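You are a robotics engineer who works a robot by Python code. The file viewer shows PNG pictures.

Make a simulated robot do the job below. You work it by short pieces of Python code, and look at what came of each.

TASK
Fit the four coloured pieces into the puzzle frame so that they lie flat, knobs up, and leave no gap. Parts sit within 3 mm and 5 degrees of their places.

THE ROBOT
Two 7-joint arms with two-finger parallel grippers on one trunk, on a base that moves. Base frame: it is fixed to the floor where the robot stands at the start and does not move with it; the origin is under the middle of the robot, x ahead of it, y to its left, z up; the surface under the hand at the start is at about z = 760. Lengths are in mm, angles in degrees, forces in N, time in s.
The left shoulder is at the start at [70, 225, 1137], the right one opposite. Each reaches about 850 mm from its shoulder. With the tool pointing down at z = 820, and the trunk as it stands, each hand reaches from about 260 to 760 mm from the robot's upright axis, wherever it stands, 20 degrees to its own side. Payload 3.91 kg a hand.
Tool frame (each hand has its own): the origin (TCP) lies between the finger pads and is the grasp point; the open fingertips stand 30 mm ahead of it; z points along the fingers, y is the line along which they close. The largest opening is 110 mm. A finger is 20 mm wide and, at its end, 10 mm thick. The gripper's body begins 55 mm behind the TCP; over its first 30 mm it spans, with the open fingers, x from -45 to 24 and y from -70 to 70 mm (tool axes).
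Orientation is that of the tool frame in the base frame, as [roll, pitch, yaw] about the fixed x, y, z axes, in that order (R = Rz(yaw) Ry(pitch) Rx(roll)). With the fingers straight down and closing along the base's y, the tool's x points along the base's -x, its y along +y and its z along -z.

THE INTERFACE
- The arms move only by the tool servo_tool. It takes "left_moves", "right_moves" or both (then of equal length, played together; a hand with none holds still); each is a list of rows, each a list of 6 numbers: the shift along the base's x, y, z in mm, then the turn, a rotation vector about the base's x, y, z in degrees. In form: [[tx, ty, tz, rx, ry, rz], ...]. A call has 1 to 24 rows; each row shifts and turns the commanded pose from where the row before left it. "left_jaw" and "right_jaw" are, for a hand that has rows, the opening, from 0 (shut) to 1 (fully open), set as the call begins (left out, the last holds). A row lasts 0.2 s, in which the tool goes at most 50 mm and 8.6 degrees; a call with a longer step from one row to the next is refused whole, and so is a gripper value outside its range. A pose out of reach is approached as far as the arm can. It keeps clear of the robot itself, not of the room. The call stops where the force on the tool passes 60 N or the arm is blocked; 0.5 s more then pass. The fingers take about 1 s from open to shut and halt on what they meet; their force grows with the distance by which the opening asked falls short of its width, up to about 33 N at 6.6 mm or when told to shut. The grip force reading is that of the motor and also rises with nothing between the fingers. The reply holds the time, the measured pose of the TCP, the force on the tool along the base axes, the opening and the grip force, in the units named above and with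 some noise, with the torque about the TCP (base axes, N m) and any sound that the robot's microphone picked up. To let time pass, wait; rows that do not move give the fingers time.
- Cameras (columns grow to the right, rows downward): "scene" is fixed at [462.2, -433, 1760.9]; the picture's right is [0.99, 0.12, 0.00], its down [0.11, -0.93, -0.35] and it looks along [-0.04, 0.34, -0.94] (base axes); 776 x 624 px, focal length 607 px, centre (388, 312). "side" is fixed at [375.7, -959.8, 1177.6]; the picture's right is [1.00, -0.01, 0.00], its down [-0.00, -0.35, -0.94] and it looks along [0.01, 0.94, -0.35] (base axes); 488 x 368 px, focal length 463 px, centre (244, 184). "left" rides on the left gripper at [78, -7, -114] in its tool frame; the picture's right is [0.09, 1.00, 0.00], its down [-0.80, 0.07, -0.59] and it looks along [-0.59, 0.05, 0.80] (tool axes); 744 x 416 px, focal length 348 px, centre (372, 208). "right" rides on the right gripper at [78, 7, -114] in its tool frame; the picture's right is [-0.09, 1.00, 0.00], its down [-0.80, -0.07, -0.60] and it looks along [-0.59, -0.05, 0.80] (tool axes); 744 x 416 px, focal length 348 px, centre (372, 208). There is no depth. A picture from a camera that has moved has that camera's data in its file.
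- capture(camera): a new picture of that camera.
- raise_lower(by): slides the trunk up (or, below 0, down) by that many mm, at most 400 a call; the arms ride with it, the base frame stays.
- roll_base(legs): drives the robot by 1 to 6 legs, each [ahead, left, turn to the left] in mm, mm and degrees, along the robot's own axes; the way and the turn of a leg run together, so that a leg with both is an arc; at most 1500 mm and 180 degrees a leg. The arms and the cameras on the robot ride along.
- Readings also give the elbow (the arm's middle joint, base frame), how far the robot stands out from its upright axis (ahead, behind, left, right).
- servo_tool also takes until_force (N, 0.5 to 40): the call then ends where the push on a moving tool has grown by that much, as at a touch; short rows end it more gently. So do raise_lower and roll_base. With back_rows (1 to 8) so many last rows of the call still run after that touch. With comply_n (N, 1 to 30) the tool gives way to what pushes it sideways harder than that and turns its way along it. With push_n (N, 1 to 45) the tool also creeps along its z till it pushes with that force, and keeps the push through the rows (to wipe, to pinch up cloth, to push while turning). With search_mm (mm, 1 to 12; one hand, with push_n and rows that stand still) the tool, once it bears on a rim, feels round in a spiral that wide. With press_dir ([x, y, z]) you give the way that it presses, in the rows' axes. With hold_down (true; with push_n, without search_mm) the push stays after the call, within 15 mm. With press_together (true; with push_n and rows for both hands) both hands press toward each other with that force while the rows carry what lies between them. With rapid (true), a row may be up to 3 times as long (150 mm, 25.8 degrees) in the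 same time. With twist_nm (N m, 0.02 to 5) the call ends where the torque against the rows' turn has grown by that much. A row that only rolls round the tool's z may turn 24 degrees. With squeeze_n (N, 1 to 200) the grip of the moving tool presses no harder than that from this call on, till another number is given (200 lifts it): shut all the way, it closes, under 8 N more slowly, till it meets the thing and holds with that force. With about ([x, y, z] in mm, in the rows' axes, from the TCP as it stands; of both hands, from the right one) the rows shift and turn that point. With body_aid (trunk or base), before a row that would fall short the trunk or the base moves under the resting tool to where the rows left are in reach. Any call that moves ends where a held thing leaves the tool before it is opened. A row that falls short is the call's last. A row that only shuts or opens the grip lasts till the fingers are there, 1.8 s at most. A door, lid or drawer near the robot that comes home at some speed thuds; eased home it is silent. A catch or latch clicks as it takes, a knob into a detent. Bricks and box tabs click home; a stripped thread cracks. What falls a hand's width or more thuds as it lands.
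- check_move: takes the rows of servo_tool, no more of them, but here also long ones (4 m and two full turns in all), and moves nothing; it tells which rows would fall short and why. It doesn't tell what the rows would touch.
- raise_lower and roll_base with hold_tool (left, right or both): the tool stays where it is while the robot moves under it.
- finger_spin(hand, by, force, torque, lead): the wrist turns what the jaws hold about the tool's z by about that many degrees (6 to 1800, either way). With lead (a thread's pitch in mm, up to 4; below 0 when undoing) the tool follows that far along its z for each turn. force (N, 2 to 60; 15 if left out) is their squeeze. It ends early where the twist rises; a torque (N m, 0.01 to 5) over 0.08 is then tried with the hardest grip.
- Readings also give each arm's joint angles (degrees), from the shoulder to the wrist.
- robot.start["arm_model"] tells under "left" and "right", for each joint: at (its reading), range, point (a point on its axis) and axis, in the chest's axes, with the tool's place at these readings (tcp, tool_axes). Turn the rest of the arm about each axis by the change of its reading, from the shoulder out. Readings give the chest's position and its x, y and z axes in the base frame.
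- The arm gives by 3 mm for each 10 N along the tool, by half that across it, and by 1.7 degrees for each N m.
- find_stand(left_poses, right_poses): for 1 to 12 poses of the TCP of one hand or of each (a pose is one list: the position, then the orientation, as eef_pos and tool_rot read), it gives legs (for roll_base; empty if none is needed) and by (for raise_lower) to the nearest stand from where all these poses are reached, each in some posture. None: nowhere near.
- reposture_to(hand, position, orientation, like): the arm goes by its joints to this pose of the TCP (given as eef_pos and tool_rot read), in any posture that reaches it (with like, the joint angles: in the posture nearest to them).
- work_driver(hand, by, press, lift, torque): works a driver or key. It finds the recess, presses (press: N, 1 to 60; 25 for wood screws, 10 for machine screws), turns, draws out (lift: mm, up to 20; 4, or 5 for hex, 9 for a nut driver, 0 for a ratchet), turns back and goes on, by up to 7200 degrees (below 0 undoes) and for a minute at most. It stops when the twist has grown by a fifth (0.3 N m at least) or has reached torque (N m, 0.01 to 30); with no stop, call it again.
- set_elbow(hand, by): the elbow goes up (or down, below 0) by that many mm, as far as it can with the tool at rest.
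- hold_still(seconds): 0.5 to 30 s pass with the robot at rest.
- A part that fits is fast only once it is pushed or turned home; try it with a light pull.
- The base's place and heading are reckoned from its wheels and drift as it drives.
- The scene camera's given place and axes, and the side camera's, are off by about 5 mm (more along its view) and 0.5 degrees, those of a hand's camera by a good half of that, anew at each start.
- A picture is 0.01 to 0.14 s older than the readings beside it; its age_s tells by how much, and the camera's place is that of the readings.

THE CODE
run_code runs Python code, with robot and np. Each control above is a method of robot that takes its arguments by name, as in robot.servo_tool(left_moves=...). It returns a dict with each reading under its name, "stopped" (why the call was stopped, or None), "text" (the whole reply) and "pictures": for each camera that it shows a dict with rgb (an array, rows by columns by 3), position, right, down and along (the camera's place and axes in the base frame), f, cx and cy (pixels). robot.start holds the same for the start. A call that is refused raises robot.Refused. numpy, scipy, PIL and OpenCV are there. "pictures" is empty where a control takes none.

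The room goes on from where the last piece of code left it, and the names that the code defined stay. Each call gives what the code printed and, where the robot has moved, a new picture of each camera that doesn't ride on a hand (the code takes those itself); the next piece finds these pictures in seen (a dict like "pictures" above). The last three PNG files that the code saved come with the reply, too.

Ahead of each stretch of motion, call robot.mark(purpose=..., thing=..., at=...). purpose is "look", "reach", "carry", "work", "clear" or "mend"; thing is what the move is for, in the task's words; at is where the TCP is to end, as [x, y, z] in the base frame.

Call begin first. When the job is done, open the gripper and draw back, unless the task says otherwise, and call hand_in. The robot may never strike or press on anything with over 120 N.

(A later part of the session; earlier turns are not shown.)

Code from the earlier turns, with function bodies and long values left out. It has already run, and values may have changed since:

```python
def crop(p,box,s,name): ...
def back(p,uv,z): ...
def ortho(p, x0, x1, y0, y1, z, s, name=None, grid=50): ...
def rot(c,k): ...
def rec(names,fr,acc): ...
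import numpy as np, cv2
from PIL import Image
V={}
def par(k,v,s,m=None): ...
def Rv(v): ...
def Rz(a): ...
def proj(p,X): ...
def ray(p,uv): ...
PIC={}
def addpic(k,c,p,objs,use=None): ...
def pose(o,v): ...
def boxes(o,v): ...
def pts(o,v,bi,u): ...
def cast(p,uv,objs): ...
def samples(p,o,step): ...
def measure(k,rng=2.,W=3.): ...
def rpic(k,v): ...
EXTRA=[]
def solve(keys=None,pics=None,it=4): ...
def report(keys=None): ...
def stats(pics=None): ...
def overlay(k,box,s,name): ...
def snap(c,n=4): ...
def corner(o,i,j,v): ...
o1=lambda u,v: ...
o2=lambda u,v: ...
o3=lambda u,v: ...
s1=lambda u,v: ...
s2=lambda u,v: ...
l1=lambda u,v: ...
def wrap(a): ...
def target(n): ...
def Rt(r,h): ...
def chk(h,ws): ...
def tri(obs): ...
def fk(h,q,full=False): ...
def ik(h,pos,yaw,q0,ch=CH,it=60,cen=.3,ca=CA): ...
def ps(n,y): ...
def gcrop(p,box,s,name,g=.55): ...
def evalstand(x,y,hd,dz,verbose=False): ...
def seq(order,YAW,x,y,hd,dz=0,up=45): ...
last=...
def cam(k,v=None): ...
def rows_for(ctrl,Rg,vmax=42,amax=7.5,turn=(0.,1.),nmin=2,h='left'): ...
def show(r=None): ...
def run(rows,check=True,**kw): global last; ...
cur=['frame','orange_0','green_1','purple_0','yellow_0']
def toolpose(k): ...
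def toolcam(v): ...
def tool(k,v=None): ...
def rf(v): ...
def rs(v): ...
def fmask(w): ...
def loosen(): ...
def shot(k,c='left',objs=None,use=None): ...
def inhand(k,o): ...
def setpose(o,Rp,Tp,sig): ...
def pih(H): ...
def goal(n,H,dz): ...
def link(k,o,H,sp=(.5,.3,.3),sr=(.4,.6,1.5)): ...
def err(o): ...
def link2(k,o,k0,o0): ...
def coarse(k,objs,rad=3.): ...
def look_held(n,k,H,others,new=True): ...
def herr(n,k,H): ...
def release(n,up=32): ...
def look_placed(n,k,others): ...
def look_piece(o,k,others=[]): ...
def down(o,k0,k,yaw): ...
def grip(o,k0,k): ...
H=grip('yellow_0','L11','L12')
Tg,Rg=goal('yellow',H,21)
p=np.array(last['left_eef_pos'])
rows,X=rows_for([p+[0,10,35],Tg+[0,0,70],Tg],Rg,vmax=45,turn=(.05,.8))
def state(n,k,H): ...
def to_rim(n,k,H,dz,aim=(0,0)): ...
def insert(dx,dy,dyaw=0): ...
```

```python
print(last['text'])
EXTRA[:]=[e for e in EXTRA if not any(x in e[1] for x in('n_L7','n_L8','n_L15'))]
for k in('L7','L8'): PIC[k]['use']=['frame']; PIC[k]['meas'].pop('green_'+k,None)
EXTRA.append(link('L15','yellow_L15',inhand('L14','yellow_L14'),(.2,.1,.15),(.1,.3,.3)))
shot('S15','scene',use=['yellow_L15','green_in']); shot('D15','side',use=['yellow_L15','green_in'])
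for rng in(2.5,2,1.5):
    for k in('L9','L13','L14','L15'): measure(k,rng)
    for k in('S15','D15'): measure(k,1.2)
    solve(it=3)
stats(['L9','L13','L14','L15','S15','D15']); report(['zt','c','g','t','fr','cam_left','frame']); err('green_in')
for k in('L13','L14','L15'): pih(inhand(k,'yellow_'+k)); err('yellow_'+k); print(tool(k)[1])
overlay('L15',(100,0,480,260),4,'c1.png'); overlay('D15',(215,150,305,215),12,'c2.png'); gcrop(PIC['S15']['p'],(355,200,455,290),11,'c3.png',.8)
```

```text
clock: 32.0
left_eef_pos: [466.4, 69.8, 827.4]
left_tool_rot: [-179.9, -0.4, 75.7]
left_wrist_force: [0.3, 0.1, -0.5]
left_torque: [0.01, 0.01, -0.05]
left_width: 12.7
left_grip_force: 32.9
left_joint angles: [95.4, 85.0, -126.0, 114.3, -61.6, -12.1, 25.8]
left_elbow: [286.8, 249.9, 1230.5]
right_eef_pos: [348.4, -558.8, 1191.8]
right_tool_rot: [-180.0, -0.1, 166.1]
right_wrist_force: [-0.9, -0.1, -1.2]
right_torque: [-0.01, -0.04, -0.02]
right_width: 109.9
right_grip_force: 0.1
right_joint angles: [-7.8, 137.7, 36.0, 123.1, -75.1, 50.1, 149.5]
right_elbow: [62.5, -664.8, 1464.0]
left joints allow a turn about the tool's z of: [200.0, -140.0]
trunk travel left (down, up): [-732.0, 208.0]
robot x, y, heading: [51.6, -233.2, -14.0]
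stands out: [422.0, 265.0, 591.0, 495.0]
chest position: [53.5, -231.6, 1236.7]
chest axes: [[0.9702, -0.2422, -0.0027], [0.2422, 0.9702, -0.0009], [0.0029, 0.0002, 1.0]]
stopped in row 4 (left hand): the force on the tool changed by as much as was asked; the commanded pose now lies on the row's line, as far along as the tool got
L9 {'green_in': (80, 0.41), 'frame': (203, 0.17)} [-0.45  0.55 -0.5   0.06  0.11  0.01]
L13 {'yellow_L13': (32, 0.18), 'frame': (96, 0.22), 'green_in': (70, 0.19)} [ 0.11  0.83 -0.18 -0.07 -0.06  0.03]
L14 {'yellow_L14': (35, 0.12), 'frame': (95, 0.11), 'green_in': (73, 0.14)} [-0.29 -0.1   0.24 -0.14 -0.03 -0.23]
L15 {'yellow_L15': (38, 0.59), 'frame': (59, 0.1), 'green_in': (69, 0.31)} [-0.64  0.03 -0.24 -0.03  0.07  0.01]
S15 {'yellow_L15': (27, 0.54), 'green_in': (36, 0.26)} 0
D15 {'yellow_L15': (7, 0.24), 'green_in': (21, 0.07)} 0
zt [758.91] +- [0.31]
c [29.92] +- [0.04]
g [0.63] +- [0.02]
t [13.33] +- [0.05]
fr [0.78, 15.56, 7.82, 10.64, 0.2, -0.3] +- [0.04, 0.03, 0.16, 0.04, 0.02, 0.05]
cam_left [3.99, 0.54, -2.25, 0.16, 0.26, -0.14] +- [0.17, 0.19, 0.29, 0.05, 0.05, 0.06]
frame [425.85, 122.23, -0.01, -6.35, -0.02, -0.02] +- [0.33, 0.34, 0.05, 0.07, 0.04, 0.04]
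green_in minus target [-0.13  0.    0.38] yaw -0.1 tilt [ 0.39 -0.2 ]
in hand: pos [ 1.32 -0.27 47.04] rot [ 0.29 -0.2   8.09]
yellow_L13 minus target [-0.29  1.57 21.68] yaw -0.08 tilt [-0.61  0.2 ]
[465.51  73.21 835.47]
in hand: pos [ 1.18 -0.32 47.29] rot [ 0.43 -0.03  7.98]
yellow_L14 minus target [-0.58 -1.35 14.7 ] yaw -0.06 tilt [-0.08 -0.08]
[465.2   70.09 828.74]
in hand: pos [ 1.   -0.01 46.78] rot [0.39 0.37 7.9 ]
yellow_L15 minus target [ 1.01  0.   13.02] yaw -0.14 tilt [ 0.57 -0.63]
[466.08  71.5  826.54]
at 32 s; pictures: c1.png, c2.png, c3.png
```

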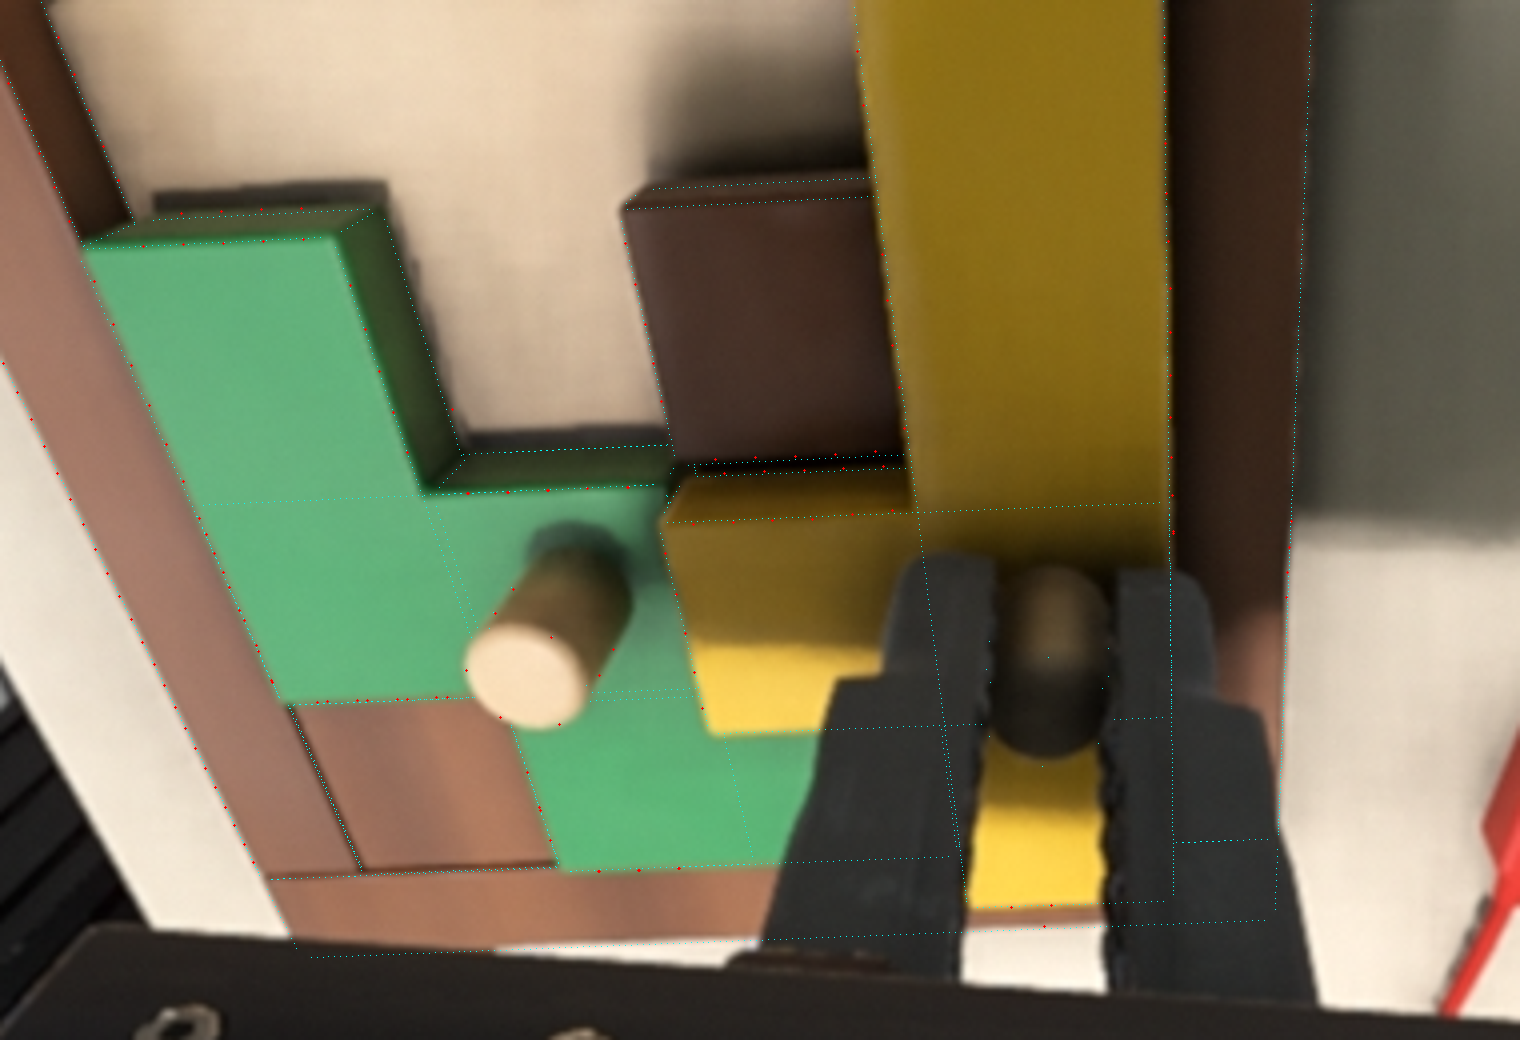

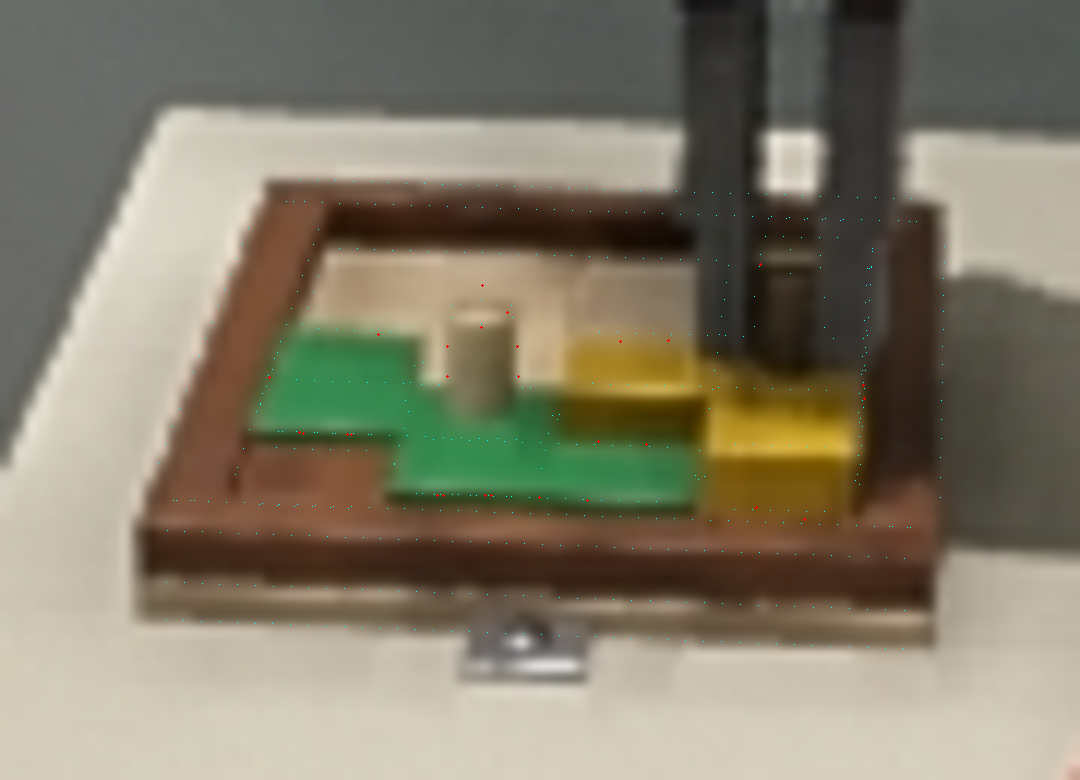

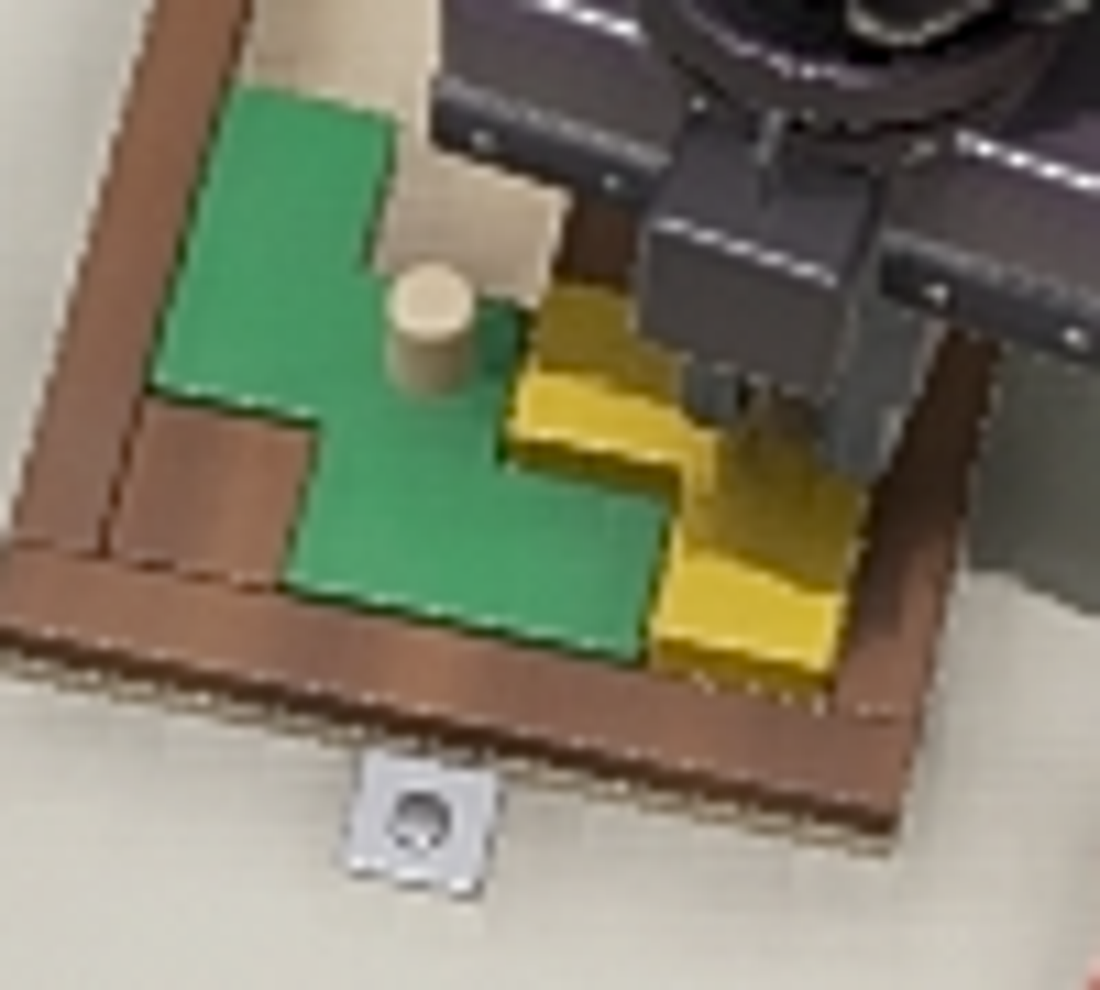

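```python
H14=inhand('L14','yellow_L14')
run([[-.7,0,0,0,0,0]]+[[0,0,-z,0,0,0] for z in(1,1.5,2,3,3,2.5,1.5,1.2)],check=False,until_force=6)
o=look_held('yellow','L16',H14,['frame','green_in']); state('yellow','L16',H14)
overlay('L16',(100,0,544,260),3,'c1.png')
```

```text
t 33.4 stop stopped in row 4 (left hand): the force on the tool changed by as much as was asked; the commanded pose now lies on the row's line, as far along as the tool got pos [463.6, 69.7, 828.0] rot [180.0, -0.4, 75.6] F [0.9, 1.8, -0.1] T [0.08, -0.08, -0.03] w 12.7 gf 32.5 q [95.2, 85.3, -125.8, 114.7, -61.6, -12.5, 25.8] {"left joints allow a turn about the tool's z of": [200.0, -140.0], 'stopped in row 4 (left hand)': "the force on the tool changed by as much as was asked; the commanded pose now lies on the row's line, as far along as the tool got"}
coarse L16 [0. 0. 0.] 2.17 1.32
L16 {'yellow_L16': (37, 0.26), 'frame': (88, 0.19), 'green_in': (65, 0.2)} [-0.2   0.25 -1.01  0.05  0.09  0.12]
in hand: pos [ 0.69 -0.23 47.4 ] rot [ 0.22 -0.47  8.36]
yellow_L16 minus target [-0.46 -0.31 12.78] yaw 0.21 tilt [-0.07 -0.5 ]
state [-0.45 -0.06 12.84] 0.02 [ 0.33 -0.76]
at 33 s; pictures: scene, side, c1.png
```

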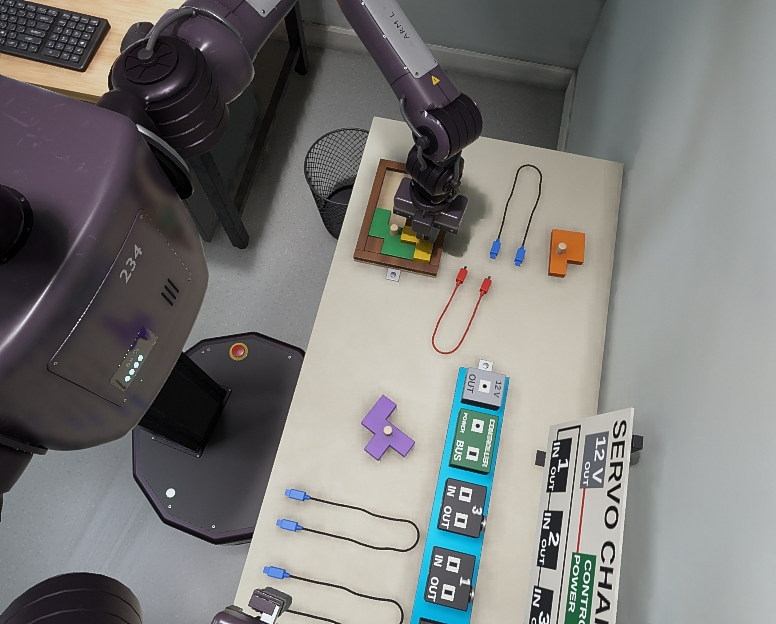

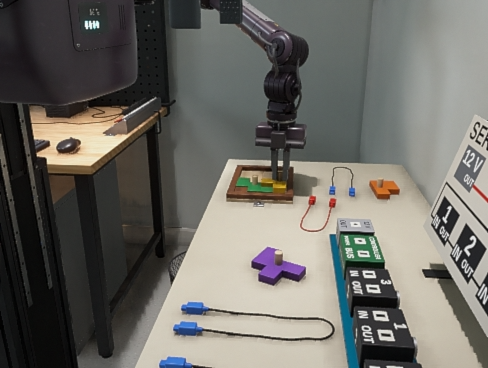

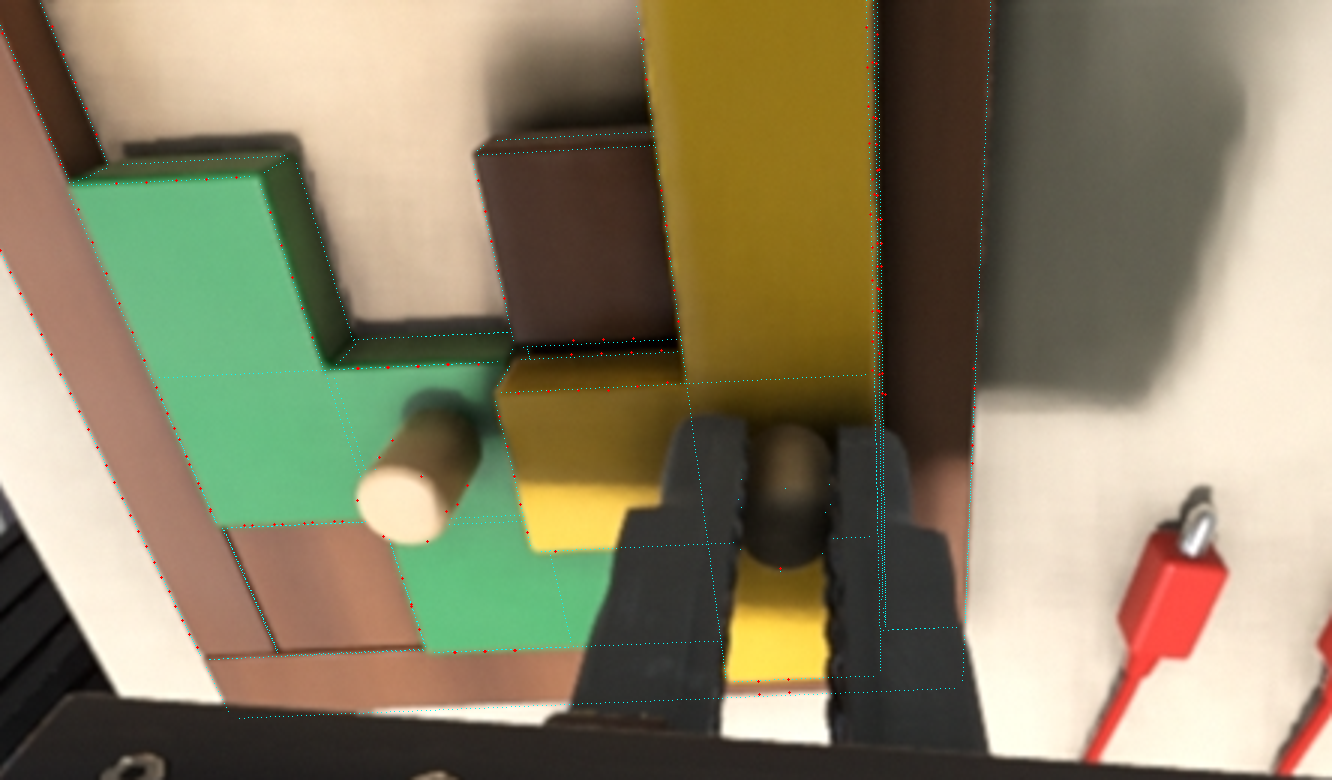

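```python
o='yellow_L16'
shot('S16','scene',use=[o,'green_in']); shot('D16','side',use=[o,'green_in'])
m=np.zeros((624,776),np.uint8); cv2.fillPoly(m,[np.array([(393,195),(393,212),(411,219),(411,231),(415,238),(423,240),(429,245),(436,245),(442,230),(470,230),(470,195)])],1); PIC['S16']['mask']=m>0; PIC['S15']['mask']=m>0
m=np.zeros((368,488),np.uint8); m[100:181,270:293]=1; PIC['D16']['mask']=m>0; PIC['D15']['mask']=m>0
EXTRA[:]=[e for e in EXTRA if 'n_L16' not in e[1]]
EXTRA.append(link('L16',o,H14,(2,.3,3),(.3,1,1)))
for rng in(2,1.5,1.2,1.2):
    for k in('L16','S16','D16'): measure(k,rng)
    solve([o,'n_L16'],['L16','S16','D16'],it=6)
stats(['L16','S16','D16']); pih(inhand('L16',o)); err(o); report([o])
def big(k,box,s,name):
    overlay(k,box,s,name); im=np.array(Image.open(name)); m=(im==[0,255,255]).all(2); im[cv2.dilate(m.astype(np.uint8),np.ones((3,3),np.uint8))>0]=(0,255,255); Image.fromarray(im).save(name)
big('S16',(385,215,445,275),18,'c1.png'); big('D16',(245,165,300,207),22,'c2.png'); gcrop(PIC['L16']['p'],(235,90,345,200),10,'c3.png',.55)
```

```text
L16 {'yellow_L16': (31, 0.14), 'frame': (91, 0.18), 'green_in': (65, 0.19)} [-0.16  0.37 -1.    0.08  0.08  0.14]
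S16 {'yellow_L16': (17, 0.24), 'green_in': (29, 0.35)} 0
D16 {'yellow_L16': (6, 0.59), 'green_in': (20, 0.1)} 0
in hand: pos [-0.41 -0.43 48.52] rot [ 0.36 -0.48  7.98]
yellow_L16 minus target [-0.92 -1.34 11.67] yaw -0.19 tilt [-0.08 -0.64]
yellow_L16 [464.55, 71.33, 19.51, -96.54, -0.08, -0.64] +- [0.11, 0.17, 0.27, 0.12, 0.28, 0.28]
at 33 s; pictures: c1.png, c2.png, c3.png
```

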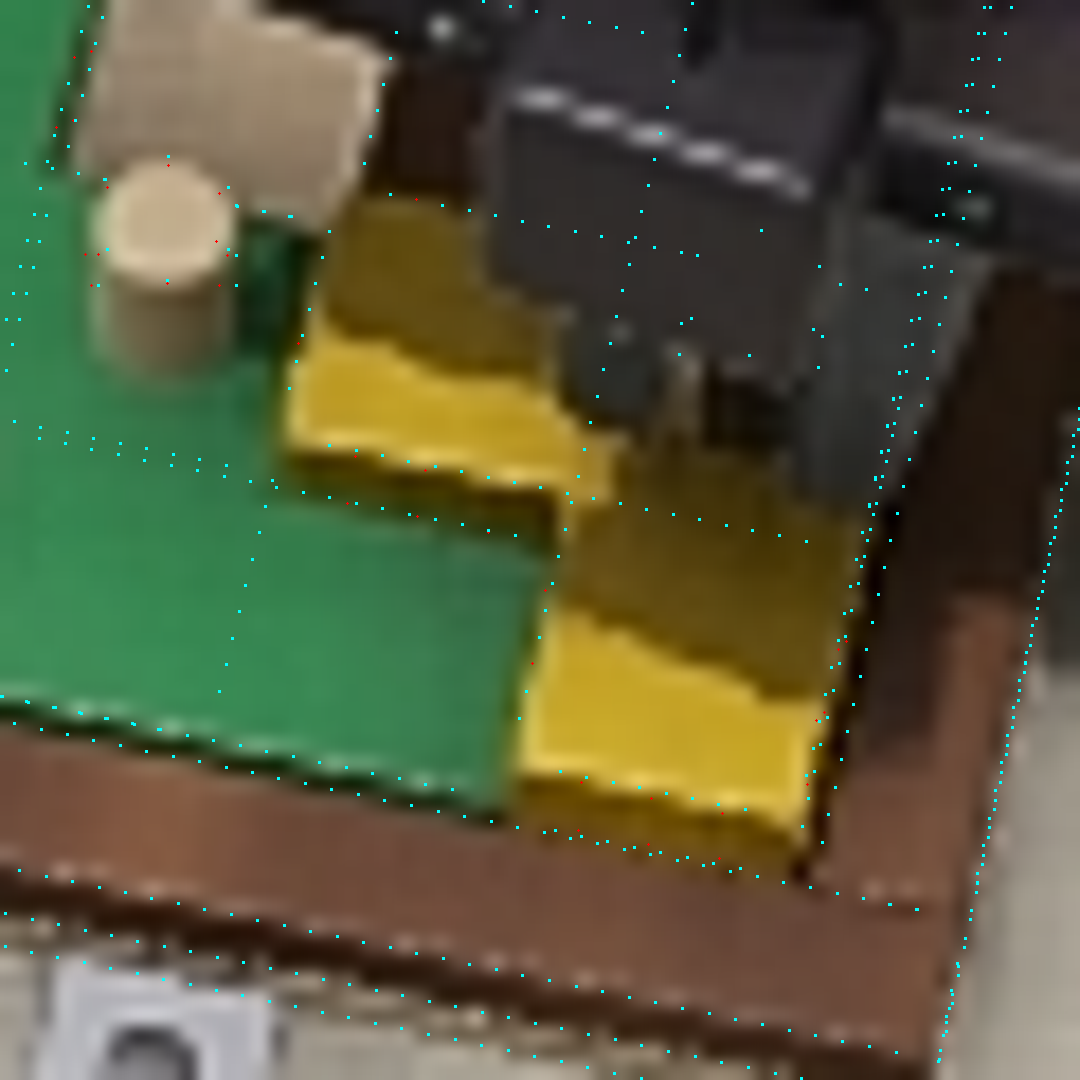

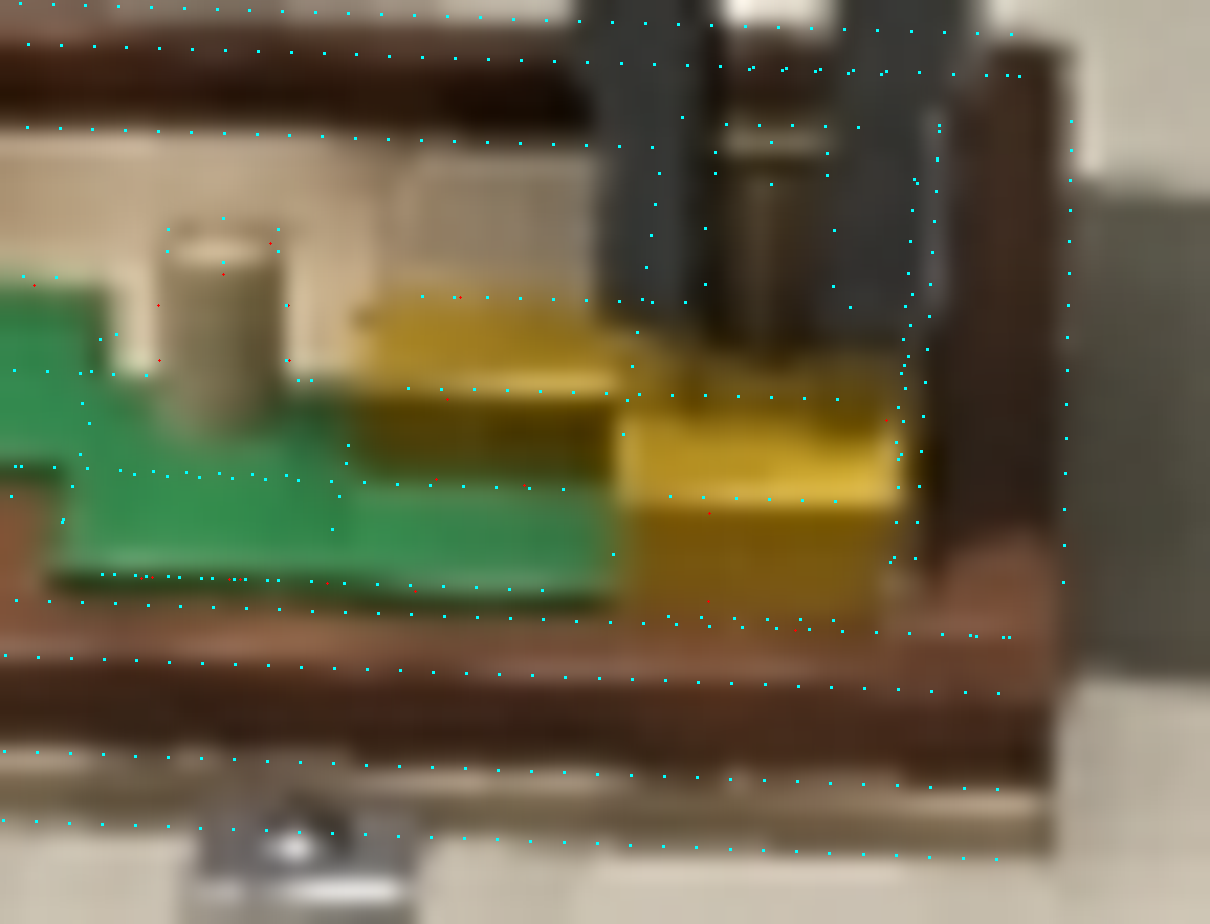

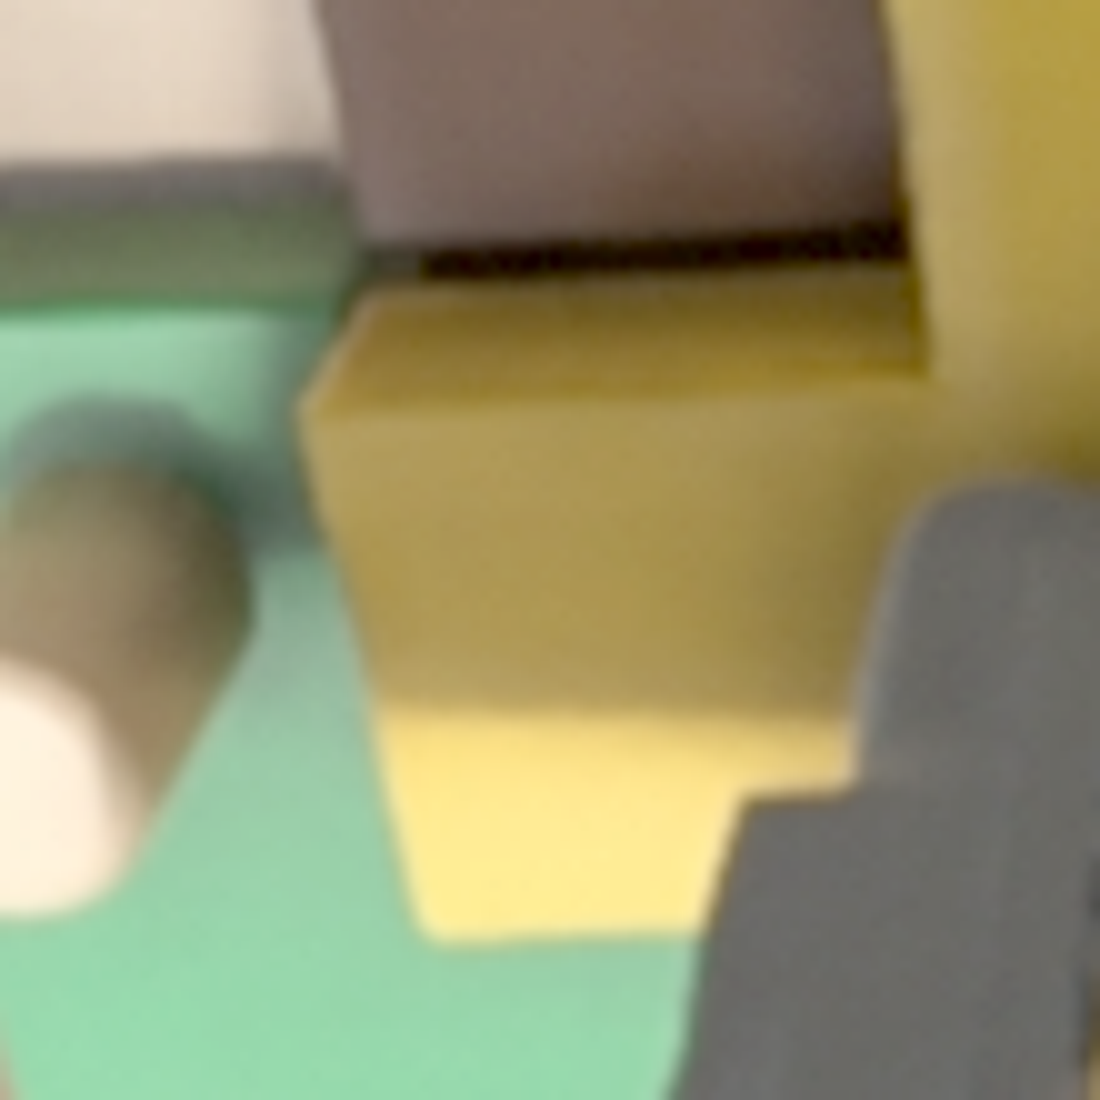

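```python
H16=inhand('L16','yellow_L16')
def look_cam(n,k,H,others):
    o=n+'_'+k; shot(k,use=others)
    def put(): 
        R,T=tool(k); setpose(o,R@H[0],R@H[1]+T,[9]*6); PIC[k]['objs']=list(cur)
    put(); coarse(k,others)
    for rng in(2.5,2,1.5,1.2):
        put(); measure(k,rng); solve(['n_'+k],[k],it=6)
    put(); stats([k]); return state(n,k,H)
look_cam('yellow','L16b',H16,['frame','green_in'])
run([[.8,1.2,.3,0,0,.1]],check=False,until_force=6)
look_cam('yellow','L17',H16,['frame','green_in'])
overlay('L17',(100,0,544,260),3,'c1.png'); gcrop(PIC['L17']['p'],(235,60,445,200),6,'c3.png',.55)
```

```text
coarse L16b [0. 0. 0.] 2.13 1.29
L16b {'frame': (88, 0.16), 'green_in': (65, 0.19)} [-0.19  0.27 -1.01  0.05  0.09  0.13]
state [-0.93 -1.33 11.65] -0.17 [-0.1  -0.63]
t 33.9 stop None pos [463.4, 69.7, 828.1] rot [180.0, -0.3, 75.3] F [-0.3, 0.7, -0.4] T [0.0, -0.02, -0.03] w 12.7 gf 33.0 q [95.2, 85.4, -125.8, 114.6, -61.6, -12.3, 25.6] {"left joints allow a turn about the tool's z of": [200.0, -140.0]}
coarse L17 [0.5 1.5 0.5] 2.05 1.31
L17 {'frame': (76, 0.12), 'green_in': (65, 0.16)} [ 0.77 -1.1  -1.51  0.03 -0.11  0.01]
state [-0.79 -1.17 11.73] -0.24 [-0.17 -0.31]
at 34 s; pictures: scene, side, c1.png, c3.png
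```

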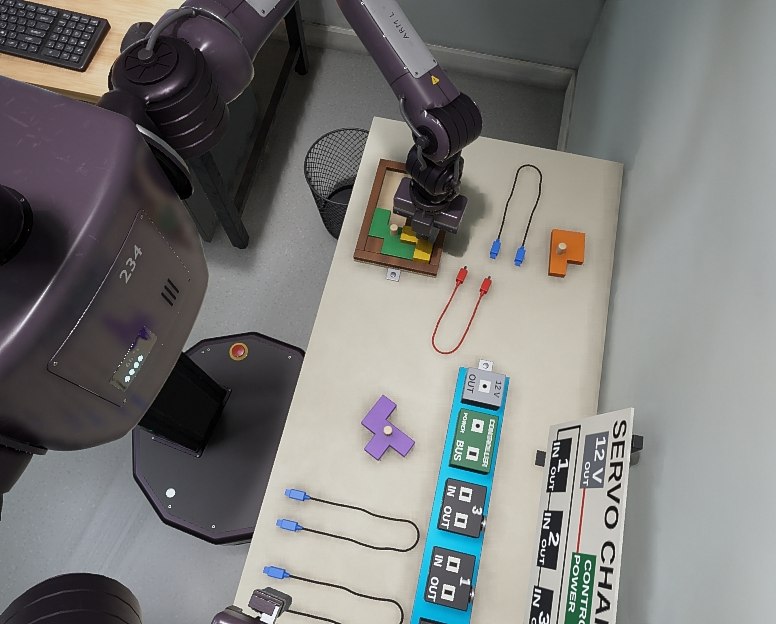

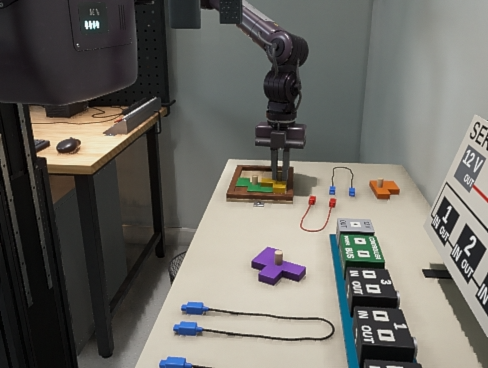

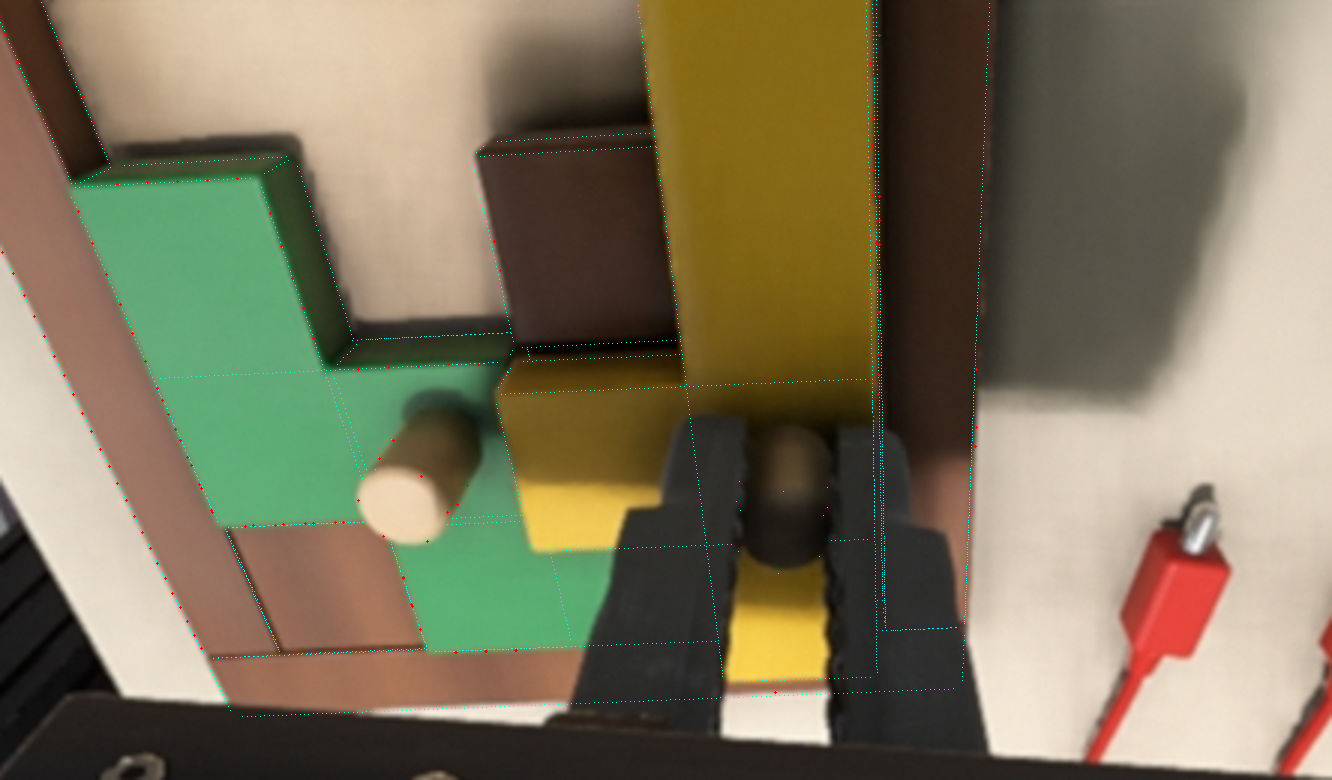

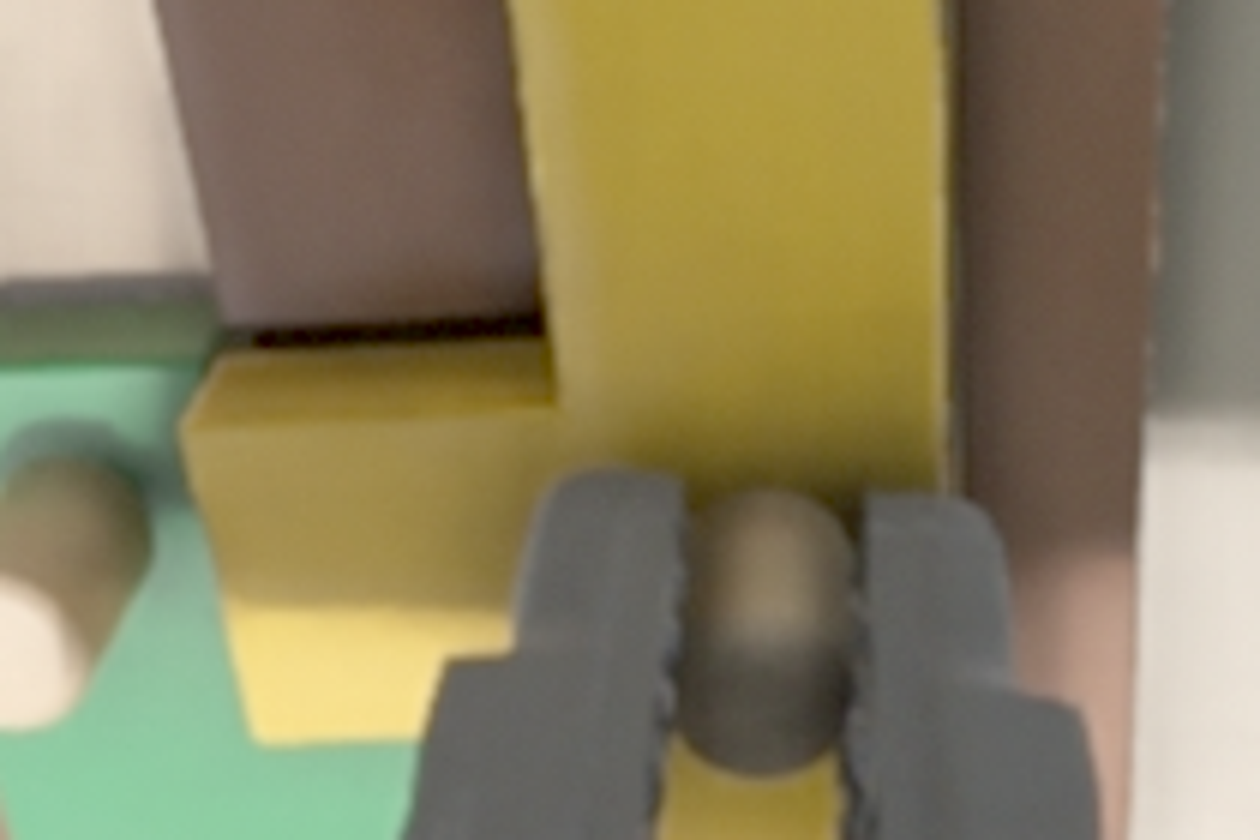

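```python
print(PIC['L17']['p']['age_s'])
last=robot.hold_still(seconds=.5); show()
look_cam('yellow','L18',H16,['frame','green_in'])
gcrop(PIC['L18']['p'],(235,60,445,200),6,'c3.png',.55)
```

```text
0.087
t 34.4 stop None pos [463.5, 69.8, 828.1] rot [180.0, -0.3, 75.4] F [0.4, -0.3, -0.1] T [0.01, 0.02, 0.04] w 12.7 gf 32.8 q [95.2, 85.3, -125.8, 114.6, -61.6, -12.2, 25.6] {'left_mean force': [0.38, 0.09, 0.22], 'right_mean force': [0.02, -0.13, -0.08]}
coarse L18 [0.5 1.5 0.5] 2.05 1.3
L18 {'frame': (77, 0.15), 'green_in': (64, 0.18)} [ 0.79 -1.04 -1.63  0.   -0.09 -0.02]
state [-0.7  -1.1  11.92] -0.13 [-0.21 -0.28]
at 34 s; pictures: scene, side, c3.png
```

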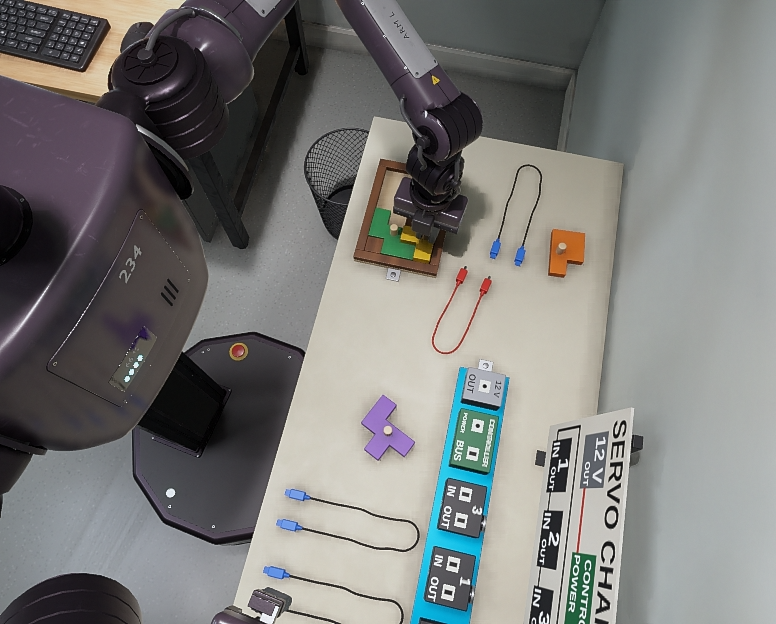

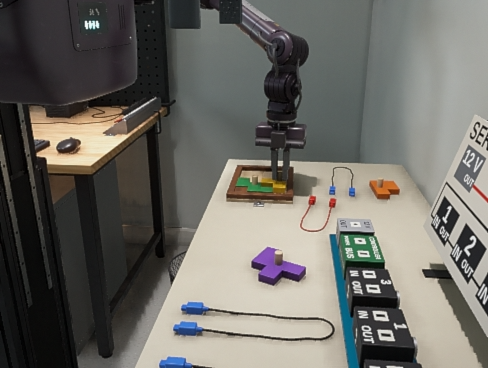

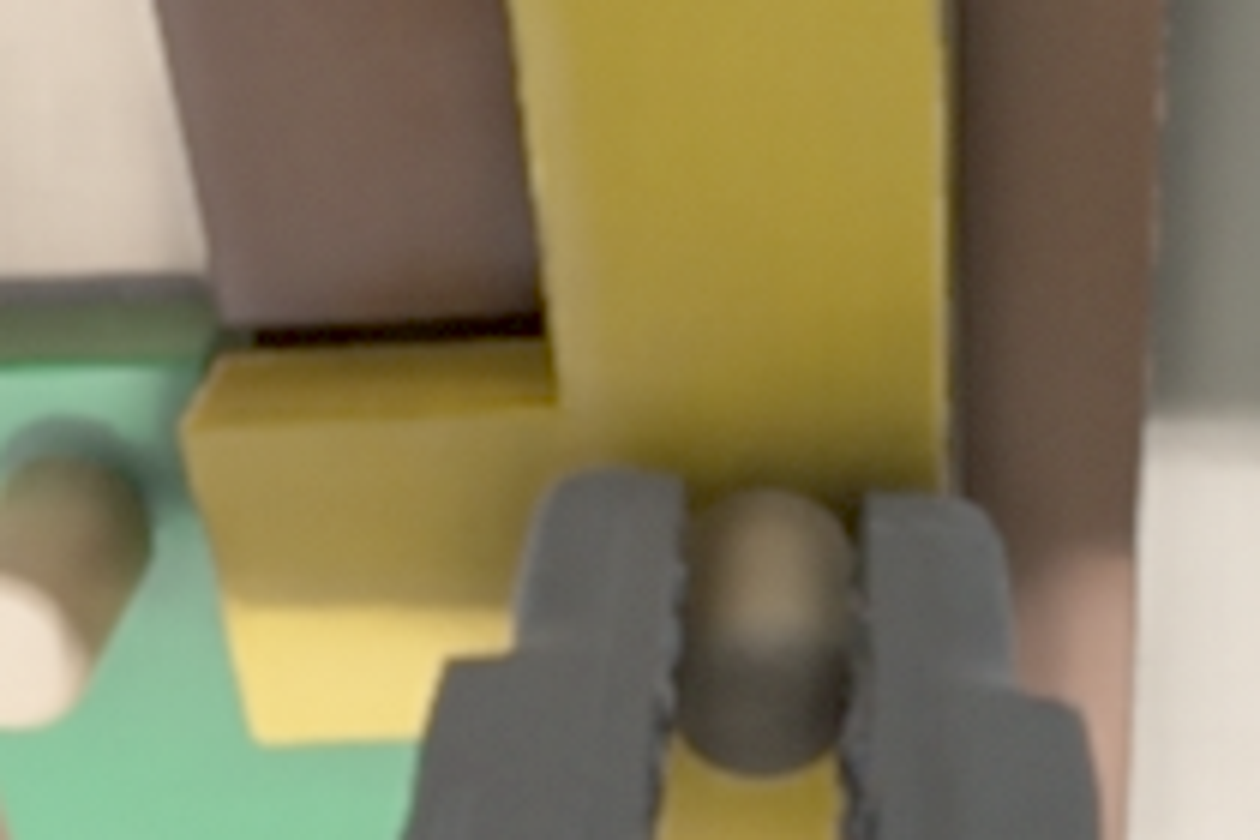

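```python
run([[.7,1.0,.5,0,0,.1],[0]*6],check=False)
look_cam('yellow','L19',H16,['frame','green_in'])
gcrop(PIC['L19']['p'],(235,60,445,200),6,'c3.png',.55)
```

```text
t 35.1 stop None pos [464.4, 73.4, 827.9] rot [180.0, -0.3, 75.4] F [0.9, -0.3, 0.3] T [0.04, 0.02, 0.0] w 12.7 gf 32.1 q [95.3, 85.7, -125.6, 114.4, -61.8, -12.1, 25.2] {"left joints allow a turn about the tool's z of": [200.0, -140.0]}
coarse L19 [1. 1. 0.] 2.09 1.28
L19 {'frame': (92, 0.22), 'green_in': (71, 0.37)} [ 1.34 -1.03 -0.31  0.04 -0.17 -0.23]
state [-0.48  0.89 11.44] -0.14 [-0.22 -0.08]
at 35 s; pictures: scene, side, c3.png
```

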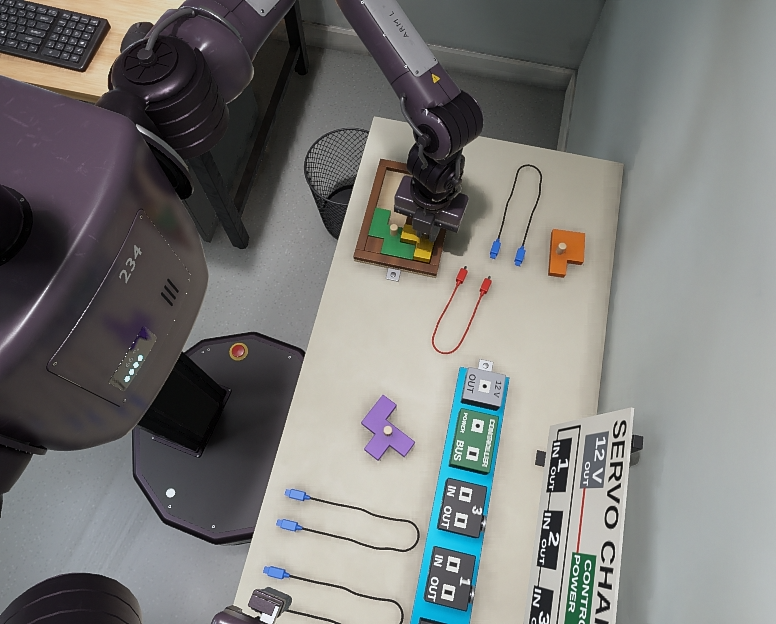

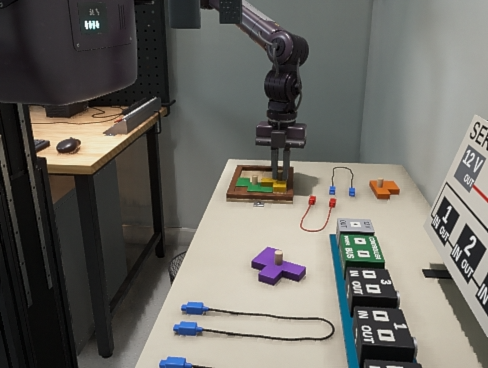

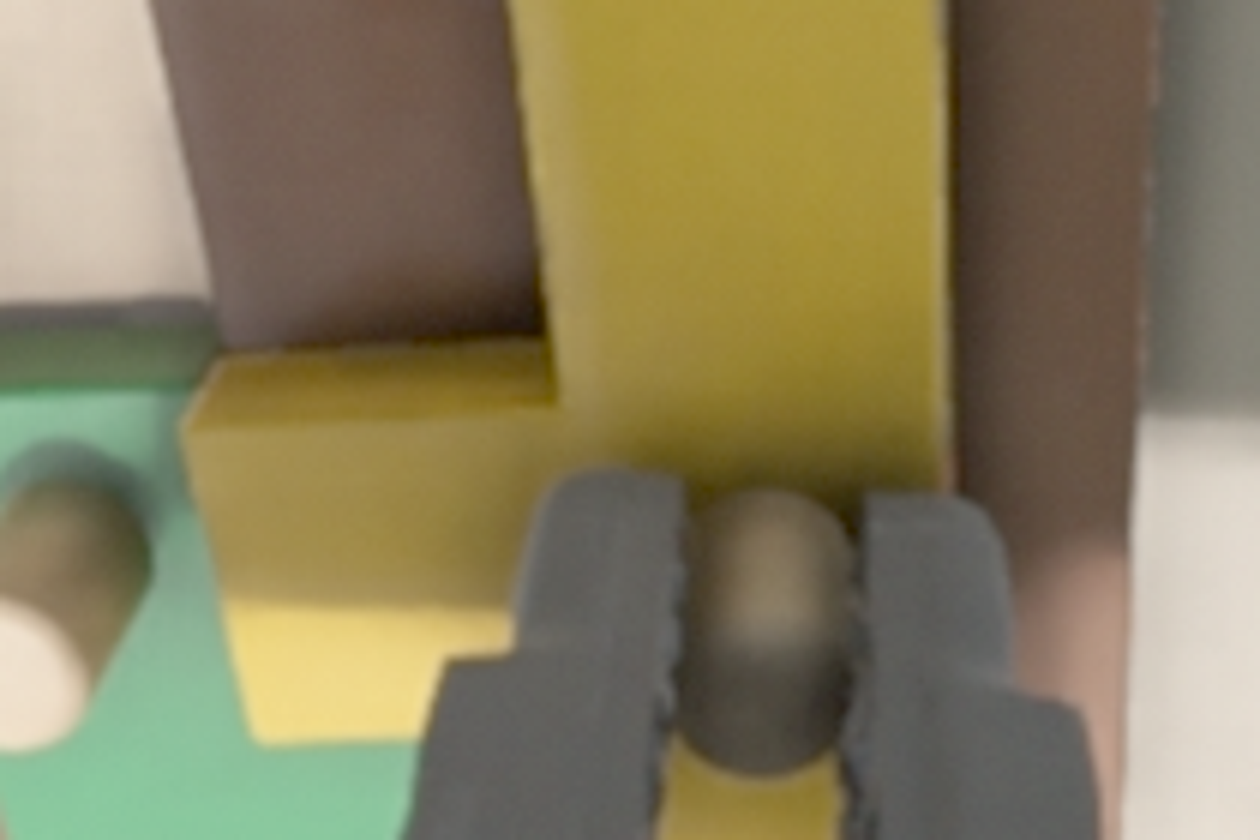

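```python
run([[.35,-.6,-.5,0,0,0],[.1,-.3,-.8,0,0,0]]+[[0,0,-z,0,0,0] for z in(1,1.5,2.5,3,2.5,1.5,1.2)],check=False,until_force=6)
look_cam('yellow','L20',H16,['frame','green_in'])
gcrop(PIC['L20']['p'],(135,0,445,240),4,'c3.png',.7)
```

```text
t 37.1 stop None pos [465.7, 71.0, 816.1] rot [179.9, -0.5, 75.5] F [-0.3, -0.5, 4.0] T [0.04, 0.04, 0.0] w 12.7 gf 32.6 q [93.4, 83.8, -126.3, 112.8, -59.1, -12.3, 25.1] {"left joints allow a turn about the tool's z of": [200.0, -140.0]}
coarse L20 [ 0.5  1.  -0.5] 2.09 1.25
L20 {'frame': (109, 0.2), 'green_in': (74, 0.46)} [ 1.06 -1.83  0.57 -0.07 -0.27 -0.27]
state [ 0.08 -0.28 -1.35] -0.08 [-0.12 -0.02]
at 37 s; pictures: scene, side, c3.png
```

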